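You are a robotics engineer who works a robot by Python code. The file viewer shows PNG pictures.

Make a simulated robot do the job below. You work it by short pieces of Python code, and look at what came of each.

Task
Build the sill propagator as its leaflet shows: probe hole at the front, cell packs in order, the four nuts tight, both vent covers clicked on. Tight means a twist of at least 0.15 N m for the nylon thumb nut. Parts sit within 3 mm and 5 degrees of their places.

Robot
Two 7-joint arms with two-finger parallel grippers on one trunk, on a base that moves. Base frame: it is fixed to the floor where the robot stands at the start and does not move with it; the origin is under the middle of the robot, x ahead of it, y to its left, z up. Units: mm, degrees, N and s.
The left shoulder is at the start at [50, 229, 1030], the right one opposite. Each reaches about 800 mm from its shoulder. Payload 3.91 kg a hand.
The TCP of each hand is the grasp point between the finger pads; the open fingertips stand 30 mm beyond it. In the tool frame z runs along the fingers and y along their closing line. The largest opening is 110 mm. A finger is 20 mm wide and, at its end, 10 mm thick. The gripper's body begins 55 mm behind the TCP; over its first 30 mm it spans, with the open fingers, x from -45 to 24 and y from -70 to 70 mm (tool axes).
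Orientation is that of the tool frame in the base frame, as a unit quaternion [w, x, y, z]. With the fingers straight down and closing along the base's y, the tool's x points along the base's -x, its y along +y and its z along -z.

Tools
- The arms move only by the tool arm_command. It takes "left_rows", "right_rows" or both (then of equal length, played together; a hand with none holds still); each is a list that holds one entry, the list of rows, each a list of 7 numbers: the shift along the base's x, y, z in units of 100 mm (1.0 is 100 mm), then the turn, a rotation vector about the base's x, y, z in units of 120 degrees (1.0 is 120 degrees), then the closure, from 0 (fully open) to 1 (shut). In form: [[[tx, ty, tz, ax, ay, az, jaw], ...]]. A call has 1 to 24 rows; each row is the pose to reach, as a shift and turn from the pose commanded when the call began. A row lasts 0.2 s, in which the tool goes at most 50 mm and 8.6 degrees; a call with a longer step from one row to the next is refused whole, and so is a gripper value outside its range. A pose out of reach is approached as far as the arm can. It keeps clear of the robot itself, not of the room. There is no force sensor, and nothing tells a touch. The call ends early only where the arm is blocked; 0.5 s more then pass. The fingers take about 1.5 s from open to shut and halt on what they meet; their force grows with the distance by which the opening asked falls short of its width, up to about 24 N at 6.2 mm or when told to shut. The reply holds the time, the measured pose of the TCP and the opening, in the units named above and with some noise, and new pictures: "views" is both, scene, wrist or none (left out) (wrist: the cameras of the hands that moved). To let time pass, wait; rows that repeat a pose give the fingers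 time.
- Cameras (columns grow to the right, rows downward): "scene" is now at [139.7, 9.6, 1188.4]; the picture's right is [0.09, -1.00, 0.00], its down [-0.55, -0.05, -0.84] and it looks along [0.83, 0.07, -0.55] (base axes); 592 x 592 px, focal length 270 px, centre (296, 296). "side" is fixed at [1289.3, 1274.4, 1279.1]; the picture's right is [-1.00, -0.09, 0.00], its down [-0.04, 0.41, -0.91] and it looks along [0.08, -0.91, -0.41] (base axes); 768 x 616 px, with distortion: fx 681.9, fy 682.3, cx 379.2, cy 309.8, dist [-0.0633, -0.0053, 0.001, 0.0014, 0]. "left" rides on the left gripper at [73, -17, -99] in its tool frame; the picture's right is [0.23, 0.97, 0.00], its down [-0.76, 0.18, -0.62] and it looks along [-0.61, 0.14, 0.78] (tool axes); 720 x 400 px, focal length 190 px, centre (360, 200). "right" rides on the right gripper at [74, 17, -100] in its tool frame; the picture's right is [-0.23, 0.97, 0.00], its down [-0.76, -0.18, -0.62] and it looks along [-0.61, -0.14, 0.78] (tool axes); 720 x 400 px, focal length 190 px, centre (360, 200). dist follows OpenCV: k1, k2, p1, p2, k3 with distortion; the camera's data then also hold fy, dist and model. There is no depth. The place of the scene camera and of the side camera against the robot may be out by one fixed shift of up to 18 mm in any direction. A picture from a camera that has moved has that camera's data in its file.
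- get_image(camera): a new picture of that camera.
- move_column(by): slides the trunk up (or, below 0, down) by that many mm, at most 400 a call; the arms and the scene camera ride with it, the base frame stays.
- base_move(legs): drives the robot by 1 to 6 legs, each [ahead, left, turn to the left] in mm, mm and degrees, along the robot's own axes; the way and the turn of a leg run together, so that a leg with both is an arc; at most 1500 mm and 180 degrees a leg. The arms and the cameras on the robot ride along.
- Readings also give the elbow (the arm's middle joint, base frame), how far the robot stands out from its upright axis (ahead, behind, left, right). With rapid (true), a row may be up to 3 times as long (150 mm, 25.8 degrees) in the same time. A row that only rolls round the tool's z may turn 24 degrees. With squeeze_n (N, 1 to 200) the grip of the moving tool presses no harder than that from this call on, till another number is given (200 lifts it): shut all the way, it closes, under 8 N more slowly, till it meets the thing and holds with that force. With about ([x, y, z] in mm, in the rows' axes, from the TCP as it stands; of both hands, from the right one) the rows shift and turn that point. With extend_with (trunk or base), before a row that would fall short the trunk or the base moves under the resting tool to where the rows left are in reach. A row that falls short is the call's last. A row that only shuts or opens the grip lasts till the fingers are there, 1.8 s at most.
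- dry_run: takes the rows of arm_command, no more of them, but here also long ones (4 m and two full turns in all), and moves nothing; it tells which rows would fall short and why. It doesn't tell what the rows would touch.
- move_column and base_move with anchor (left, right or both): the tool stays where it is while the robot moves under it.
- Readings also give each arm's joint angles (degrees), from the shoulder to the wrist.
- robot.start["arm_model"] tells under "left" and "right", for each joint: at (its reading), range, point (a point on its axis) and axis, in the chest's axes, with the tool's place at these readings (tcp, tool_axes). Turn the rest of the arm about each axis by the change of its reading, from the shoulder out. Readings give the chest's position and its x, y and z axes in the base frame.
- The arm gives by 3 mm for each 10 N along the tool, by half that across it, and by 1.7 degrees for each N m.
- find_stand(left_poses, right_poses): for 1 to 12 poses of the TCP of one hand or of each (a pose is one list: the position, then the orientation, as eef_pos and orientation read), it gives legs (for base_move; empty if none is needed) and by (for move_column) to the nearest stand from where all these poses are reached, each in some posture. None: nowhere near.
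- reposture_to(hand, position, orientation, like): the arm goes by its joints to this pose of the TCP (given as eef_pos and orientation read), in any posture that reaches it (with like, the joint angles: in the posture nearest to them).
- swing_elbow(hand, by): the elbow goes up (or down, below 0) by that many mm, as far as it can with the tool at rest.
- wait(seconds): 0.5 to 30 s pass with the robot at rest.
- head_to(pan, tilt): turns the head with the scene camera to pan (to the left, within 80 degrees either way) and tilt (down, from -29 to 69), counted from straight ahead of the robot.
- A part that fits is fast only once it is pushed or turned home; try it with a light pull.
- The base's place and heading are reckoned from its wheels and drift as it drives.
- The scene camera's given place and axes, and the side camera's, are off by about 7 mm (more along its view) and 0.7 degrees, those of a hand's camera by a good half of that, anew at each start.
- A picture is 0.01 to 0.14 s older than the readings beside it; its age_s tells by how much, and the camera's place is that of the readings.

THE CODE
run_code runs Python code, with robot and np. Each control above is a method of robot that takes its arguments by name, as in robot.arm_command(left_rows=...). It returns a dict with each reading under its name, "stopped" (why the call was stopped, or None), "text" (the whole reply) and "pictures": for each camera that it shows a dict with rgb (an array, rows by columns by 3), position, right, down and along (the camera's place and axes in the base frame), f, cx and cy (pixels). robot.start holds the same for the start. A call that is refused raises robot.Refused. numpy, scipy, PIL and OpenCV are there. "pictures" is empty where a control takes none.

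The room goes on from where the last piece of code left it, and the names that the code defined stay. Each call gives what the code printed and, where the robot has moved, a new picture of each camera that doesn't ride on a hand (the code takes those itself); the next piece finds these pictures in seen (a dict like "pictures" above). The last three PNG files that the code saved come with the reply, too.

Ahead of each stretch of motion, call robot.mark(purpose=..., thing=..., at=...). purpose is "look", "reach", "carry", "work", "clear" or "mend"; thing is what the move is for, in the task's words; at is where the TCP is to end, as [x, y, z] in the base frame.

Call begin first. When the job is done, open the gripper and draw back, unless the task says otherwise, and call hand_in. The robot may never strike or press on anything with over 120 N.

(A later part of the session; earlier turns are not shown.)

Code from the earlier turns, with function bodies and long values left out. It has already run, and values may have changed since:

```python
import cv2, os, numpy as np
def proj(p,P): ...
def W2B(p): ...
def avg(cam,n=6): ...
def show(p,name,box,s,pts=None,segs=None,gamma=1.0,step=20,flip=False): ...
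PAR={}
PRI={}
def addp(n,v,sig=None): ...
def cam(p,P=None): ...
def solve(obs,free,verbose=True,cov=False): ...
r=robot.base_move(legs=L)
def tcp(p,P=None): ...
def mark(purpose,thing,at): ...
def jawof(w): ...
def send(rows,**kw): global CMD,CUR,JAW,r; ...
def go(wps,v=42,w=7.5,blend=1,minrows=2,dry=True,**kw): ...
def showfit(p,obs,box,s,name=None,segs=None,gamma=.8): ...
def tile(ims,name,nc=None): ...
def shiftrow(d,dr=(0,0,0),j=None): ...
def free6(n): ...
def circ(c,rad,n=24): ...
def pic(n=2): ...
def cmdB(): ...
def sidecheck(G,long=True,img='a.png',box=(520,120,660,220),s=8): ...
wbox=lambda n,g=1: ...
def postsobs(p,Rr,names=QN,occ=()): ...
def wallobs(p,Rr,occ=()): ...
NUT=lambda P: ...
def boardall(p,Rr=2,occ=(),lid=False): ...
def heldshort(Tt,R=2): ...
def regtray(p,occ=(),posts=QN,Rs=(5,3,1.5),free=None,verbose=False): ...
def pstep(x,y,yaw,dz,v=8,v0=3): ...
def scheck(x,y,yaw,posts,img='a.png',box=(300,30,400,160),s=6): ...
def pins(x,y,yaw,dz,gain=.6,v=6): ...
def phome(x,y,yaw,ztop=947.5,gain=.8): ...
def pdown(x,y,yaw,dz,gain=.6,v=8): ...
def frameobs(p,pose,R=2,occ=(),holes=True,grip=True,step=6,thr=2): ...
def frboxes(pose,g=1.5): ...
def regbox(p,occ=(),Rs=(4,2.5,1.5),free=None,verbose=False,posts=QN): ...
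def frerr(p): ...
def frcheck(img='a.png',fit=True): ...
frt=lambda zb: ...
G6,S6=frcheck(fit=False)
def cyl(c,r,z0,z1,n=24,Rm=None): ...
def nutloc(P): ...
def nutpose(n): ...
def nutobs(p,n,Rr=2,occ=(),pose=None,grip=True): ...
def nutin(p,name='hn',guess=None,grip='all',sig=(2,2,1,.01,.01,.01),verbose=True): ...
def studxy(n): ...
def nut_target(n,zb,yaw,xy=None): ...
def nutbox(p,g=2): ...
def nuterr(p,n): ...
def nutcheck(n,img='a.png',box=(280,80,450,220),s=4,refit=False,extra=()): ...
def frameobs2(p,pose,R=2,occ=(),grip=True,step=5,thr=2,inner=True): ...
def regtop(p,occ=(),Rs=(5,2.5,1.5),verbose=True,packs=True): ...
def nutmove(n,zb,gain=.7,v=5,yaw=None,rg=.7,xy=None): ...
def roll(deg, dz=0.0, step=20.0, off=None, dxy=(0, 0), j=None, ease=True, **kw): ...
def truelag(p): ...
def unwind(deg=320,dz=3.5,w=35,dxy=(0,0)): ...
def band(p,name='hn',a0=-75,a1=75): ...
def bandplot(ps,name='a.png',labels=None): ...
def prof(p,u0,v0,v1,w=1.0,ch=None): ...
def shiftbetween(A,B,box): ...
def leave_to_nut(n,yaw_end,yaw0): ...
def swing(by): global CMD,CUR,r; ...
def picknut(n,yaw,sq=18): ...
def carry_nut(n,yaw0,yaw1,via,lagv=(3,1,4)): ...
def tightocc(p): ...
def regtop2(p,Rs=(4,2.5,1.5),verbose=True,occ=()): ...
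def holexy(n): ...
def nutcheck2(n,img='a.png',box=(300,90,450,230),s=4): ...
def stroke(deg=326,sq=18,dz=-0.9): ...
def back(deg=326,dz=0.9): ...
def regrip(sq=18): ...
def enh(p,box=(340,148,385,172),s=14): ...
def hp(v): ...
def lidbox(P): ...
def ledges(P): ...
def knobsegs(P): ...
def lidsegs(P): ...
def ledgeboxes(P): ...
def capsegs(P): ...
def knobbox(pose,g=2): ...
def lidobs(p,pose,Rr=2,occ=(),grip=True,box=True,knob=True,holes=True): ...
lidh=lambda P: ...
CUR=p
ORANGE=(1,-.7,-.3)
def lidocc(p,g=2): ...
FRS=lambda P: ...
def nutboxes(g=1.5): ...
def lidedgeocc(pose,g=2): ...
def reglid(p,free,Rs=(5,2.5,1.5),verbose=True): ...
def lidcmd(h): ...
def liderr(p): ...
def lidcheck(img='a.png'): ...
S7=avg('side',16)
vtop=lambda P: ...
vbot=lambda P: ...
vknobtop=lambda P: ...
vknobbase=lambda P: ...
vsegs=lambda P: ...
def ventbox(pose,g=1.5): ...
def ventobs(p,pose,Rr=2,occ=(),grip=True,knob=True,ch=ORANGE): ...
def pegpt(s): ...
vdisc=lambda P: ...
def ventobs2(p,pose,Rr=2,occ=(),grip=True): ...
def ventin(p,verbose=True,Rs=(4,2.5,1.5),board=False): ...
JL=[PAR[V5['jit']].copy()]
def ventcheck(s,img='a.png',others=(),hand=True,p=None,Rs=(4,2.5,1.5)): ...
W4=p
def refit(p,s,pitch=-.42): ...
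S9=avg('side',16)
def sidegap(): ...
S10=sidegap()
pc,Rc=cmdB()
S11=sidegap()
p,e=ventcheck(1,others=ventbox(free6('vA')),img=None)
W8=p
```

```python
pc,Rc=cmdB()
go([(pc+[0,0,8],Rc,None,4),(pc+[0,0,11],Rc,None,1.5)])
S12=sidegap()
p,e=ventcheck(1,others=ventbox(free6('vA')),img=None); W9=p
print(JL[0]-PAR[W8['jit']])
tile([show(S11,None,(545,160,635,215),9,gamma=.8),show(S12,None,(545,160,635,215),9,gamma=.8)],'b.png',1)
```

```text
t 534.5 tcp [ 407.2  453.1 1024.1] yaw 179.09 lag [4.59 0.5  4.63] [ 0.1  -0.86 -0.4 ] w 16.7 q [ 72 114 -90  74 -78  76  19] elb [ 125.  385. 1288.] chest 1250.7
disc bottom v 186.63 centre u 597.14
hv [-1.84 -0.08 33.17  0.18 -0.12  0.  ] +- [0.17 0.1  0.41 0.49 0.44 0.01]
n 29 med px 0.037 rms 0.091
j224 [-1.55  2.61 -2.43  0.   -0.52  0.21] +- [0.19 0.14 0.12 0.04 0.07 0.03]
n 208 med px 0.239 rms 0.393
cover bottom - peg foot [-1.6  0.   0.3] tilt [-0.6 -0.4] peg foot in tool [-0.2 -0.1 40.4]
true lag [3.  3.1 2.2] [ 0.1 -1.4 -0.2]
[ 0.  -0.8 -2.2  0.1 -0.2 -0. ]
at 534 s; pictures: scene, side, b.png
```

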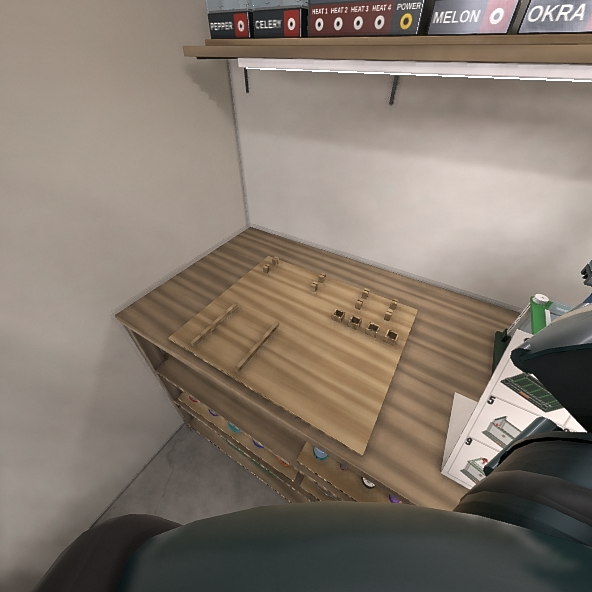

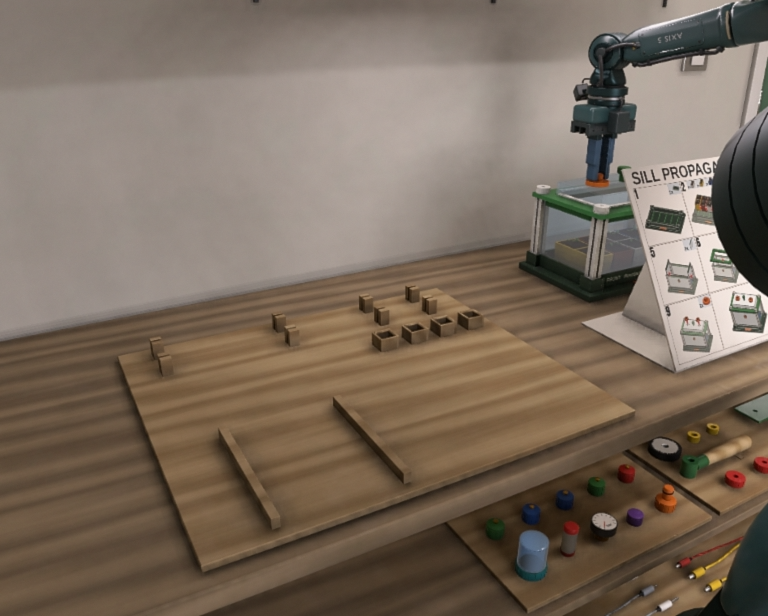

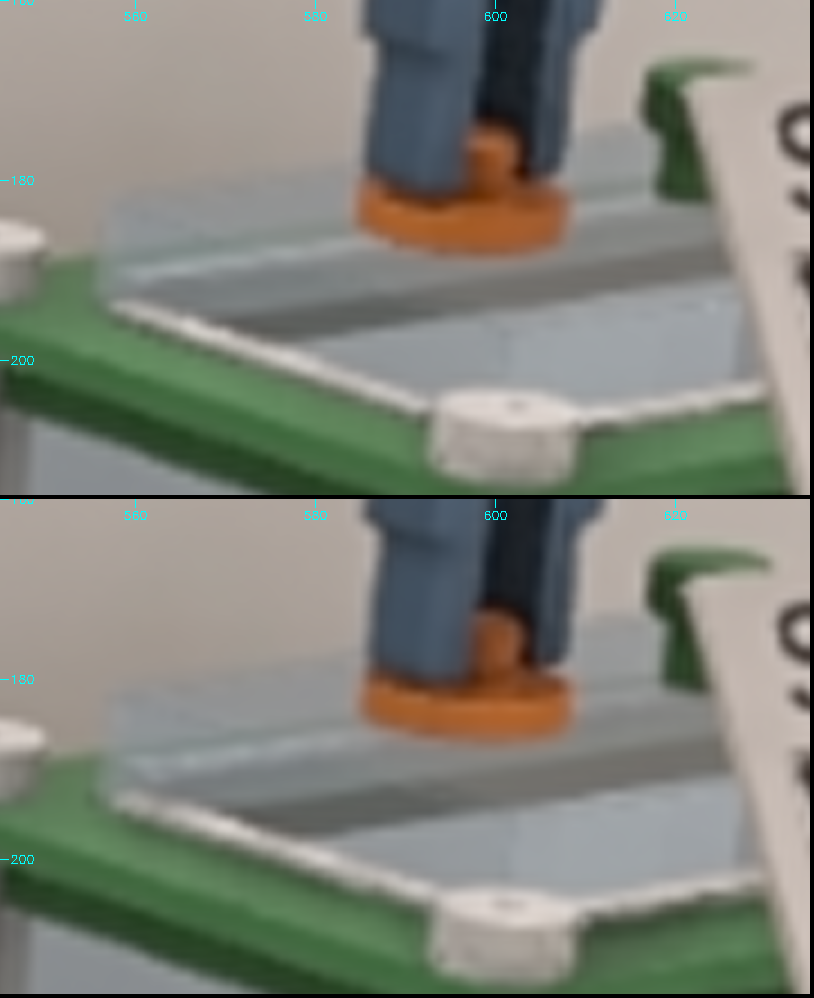

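```python
pc,Rc=cmdB()
go([(pc+[0,0,-4.5],Rc,None,2.5)])
pc,Rc=cmdB()
mark('clear','vent cover',[385,480,1095])
send([shiftrow([0,0,0.5],j=jawof(24)),shiftrow([0,0,1],j=jawof(30)),shiftrow([0,0,5],j=jawof(32)),shiftrow([0,0,28],j=jawof(36)),shiftrow([-3,3,52],j=jawof(50)),shiftrow([-12,14,68],j=jawof(70)),shiftrow([-18,24,72],j=jawof(90)),shiftrow([-20,26,72],j=0.0)])
p=pic(8); F1=p
addp('vB',np.r_[pegpt(1)+[0,0,7],0,0,0],[3,3,3,2,2,.01]); PRI['vA']=(PAR['vA'].copy(),np.array([3,3,3,2,2,.01])); PRI['lidB']=(PAR['lidB'].copy(),np.array([3,3,3,2,2,2]))
PAR[p['jit']][:]=[0,2.5,0,0,0,0]; PRI[p['jit']][1][:]=[3,3,3,.3,.3,.3]
for Rr in (4,2.5,1.5):
    VB=ventbox(free6('vA'),1)+ventbox(free6('vB'),1)
    ol=lidobs(p,free6('lidB'),Rr,occ=VB+nutboxes(),box=False); of=frameobs2(p,free6('frB'),Rr,lidedgeocc(free6('lidB'))+nutboxes()+VB,step=4,thr=1.5,inner=False); ov=ventobs2(p,free6('vA'),Rr)+ventobs2(p,free6('vB'),Rr)
    solve(ol+of+ov,[p['jit'],'lidB','vA','vB'],verbose=Rr<2)
print('cover tops - peg feet',PAR['vA'][:3]-pegpt(-1),PAR['vB'][:3]-pegpt(1))
tile([showfit(p,ol+of+ov,(230,0,680,240),2.7)],'a.png')
S13=sidegap()
tile([show(S13,None,(505,140,768,380),4.4,gamma=.8)],'b.png')
```

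```text
t 535.1 tcp [ 407.9  453.5 1021.3] yaw 179.01 lag [5.26 0.94 6.29] [ 0.14 -1.06 -0.48] w 16.7 q [ 72 114 -91  74 -78  75  19] elb [ 123.  386. 1287.] chest 1250.8
t 537.5 tcp [ 387.3  478.2 1091.4] yaw 179.06 lag [ 4.73 -0.43  4.44] [ 0.04 -0.76 -0.44] w 109.8 q [ 70 118 -78  82 -80  86  26] elb [ 106.  375. 1302.] chest 1251.0
j225 [ 1.58  3.38  0.58 -0.03  0.43  0.02] +- [0.85 0.9  0.49 0.17 0.15 0.09]
lidB [404.74 390.38 982.51   0.32   0.92  -1.18] +- [0.31 0.25 0.29 0.18 0.17 0.1 ]
vA [402.62 322.9  987.16  -0.21   1.23   0.  ] +- [0.3  0.41 0.5  0.47 0.51 0.01]
vB [404.99 455.77 988.39   0.1   -1.67  -0.  ] +- [0.4  0.28 0.64 1.19 1.37 0.01]
n 433 med px 0.155 rms 0.356
cover tops - peg feet [-0.8 -1.7  5. ] [-1.1 -0.4  5.5]
disc bottom v 187.85 centre u 596.79
at 537 s; pictures: scene, side, a.png, b.png
```

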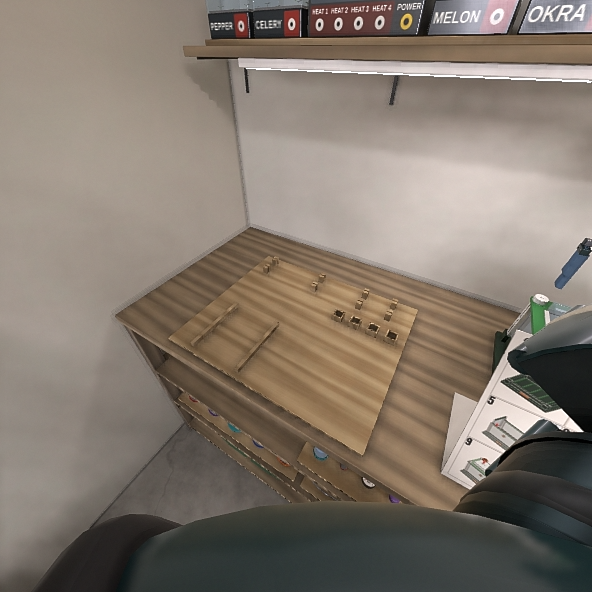

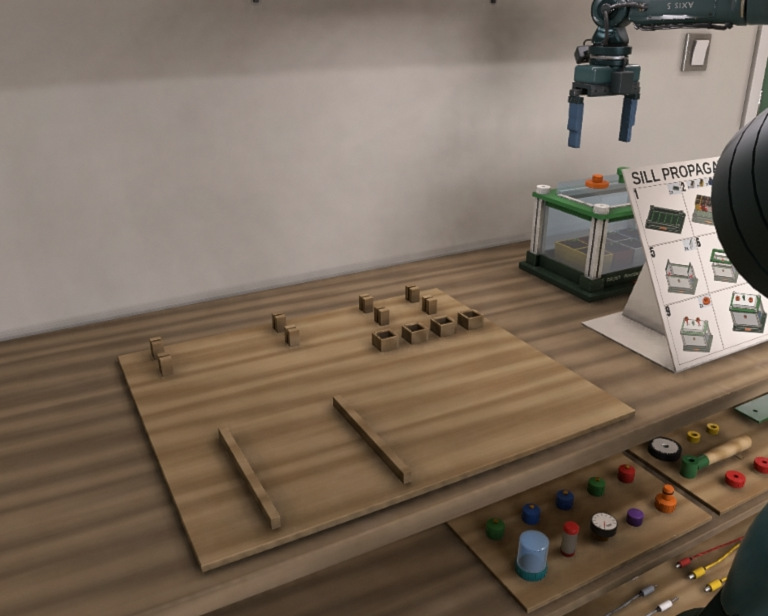

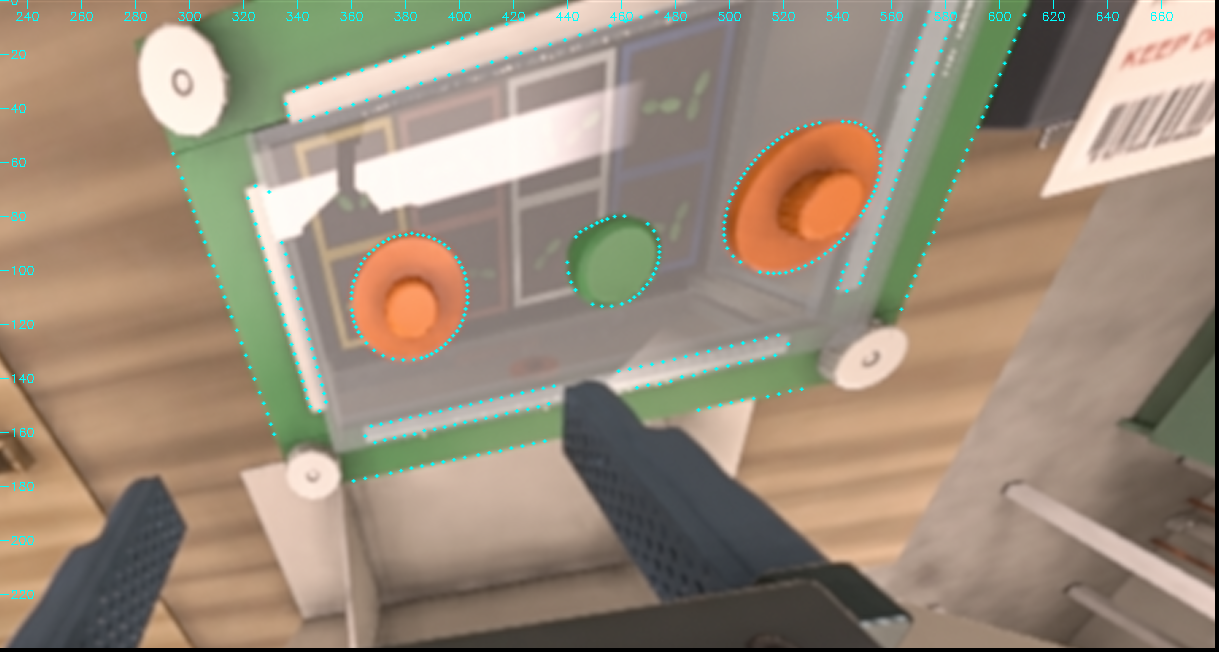

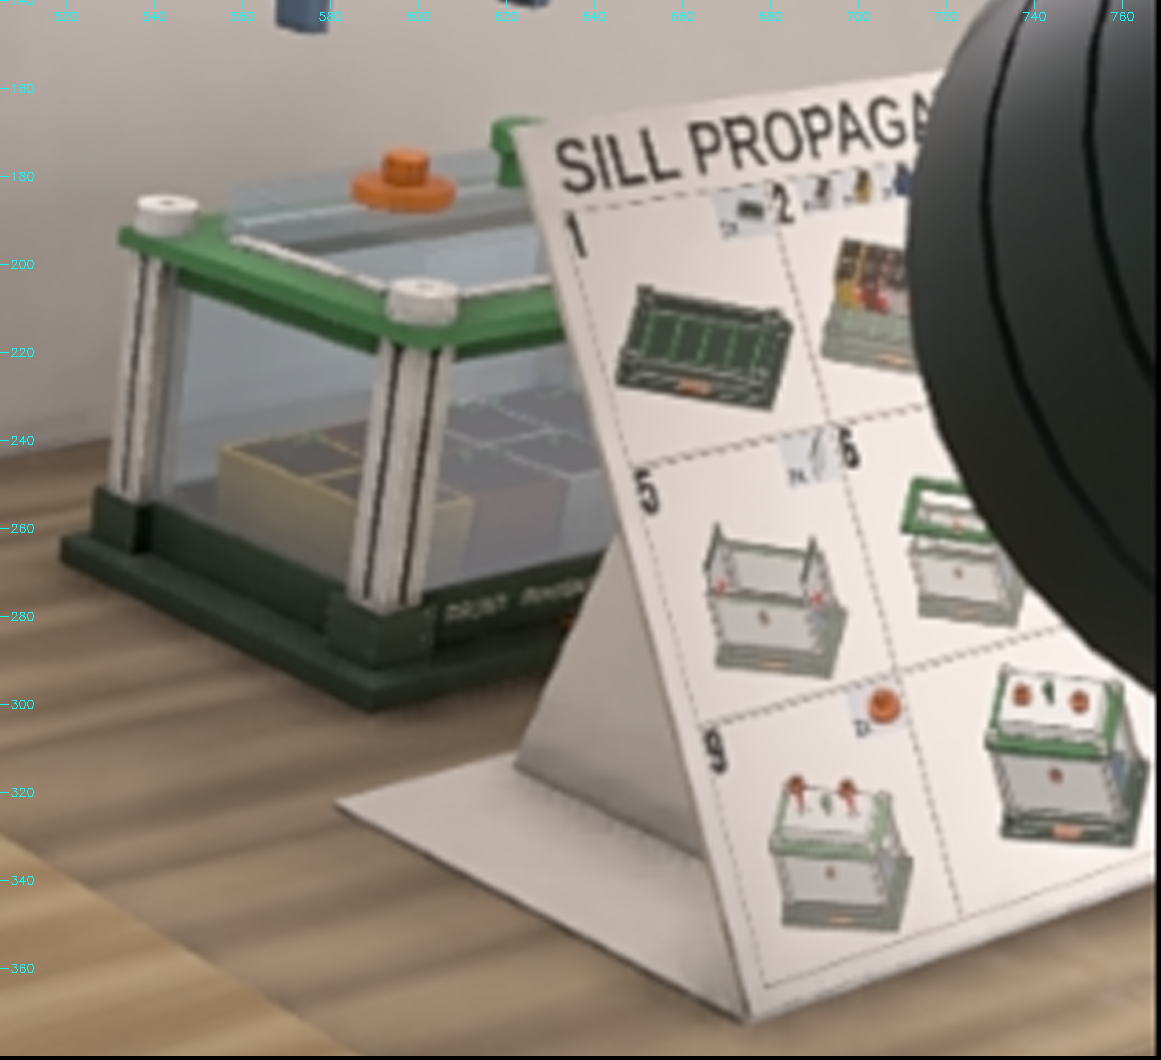

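```python
print('leaflet',shiftbetween(S6,S13,(640,190,705,355)),'leaflet foot',shiftbetween(S6,S13,(580,305,670,365)))
print('tray',shiftbetween(S7,S13,(515,250,620,305)),'lid ledge',shiftbetween(S7,S13,(556,190,592,208)),'lid knob',shiftbetween(S7,S13,(612,163,624,186)))
print(r['left_width'],r['right_width'],np.round(W2B(r['left_eef_pos'])))
```

```text
leaflet (array([ 0.1, -0. ], dtype=float32), 0.943) leaflet foot (array([ 0., -0.], dtype=float32), 0.979)
tray (array([-0. ,  0.1], dtype=float32), 0.999) lid ledge (array([-0.1, -0.1], dtype=float32), 0.986) lid knob (array([-0.1, -0. ], dtype=float32), 0.982)
109.7 109.8 [-546. 1049.  823.]
at 537 s; pictures: none, as the robot has not moved
```

```python
pc,Rc=cmdB()
mark('clear','sill propagator',[380,680,1092])
go([((376,680,1088),Rc,0.0)],v=40)
S14=avg('side',8); print('box',shiftbetween(S13,S14,(515,165,625,305)),'leaflet',shiftbetween(S13,S14,(640,190,705,355)))
```

```text
t 539.4 tcp [ 381.5  681.9 1094.7] yaw 179.05 lag [5.49 1.86 6.73] [ 0.07 -0.78 -0.45] w 109.8 q [ 67  96 -63  88 -88  94  54] elb [ 190.  457. 1262.] chest 1250.4
box (array([0.1, 0. ], dtype=float32), 0.994) leaflet (array([0., 0.], dtype=float32), 0.997)
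at 539 s; pictures: scene, side
```

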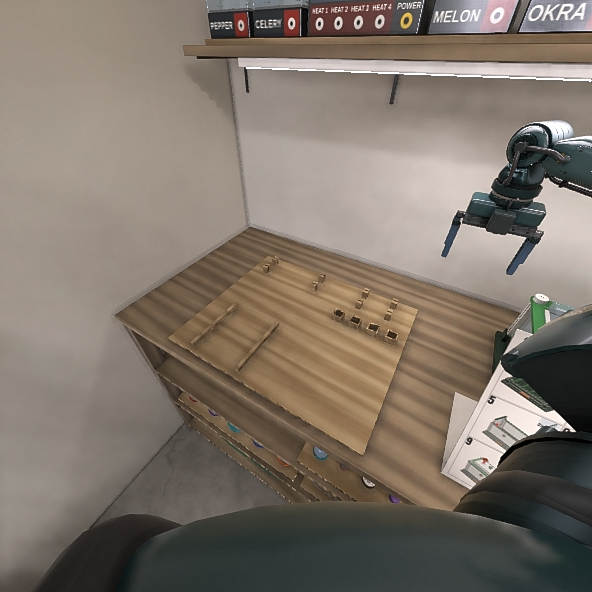

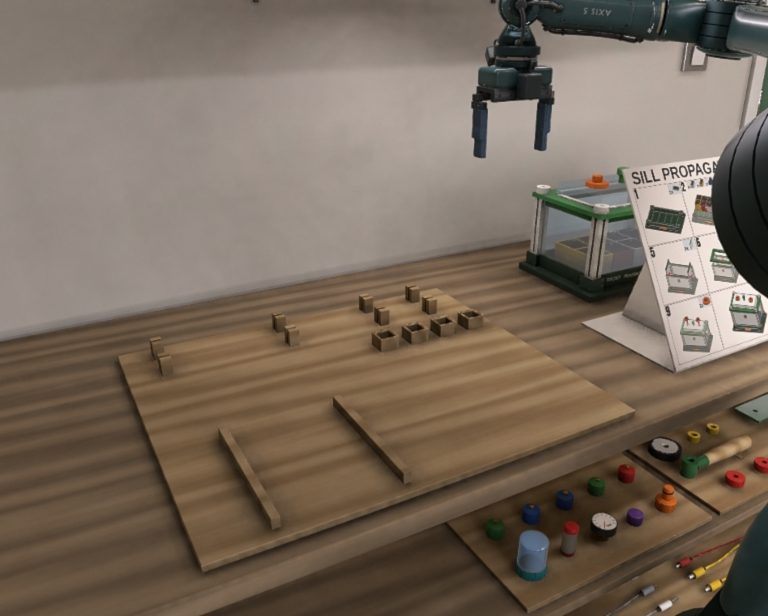

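Request:
hand_in()

```text
Handed in.
```

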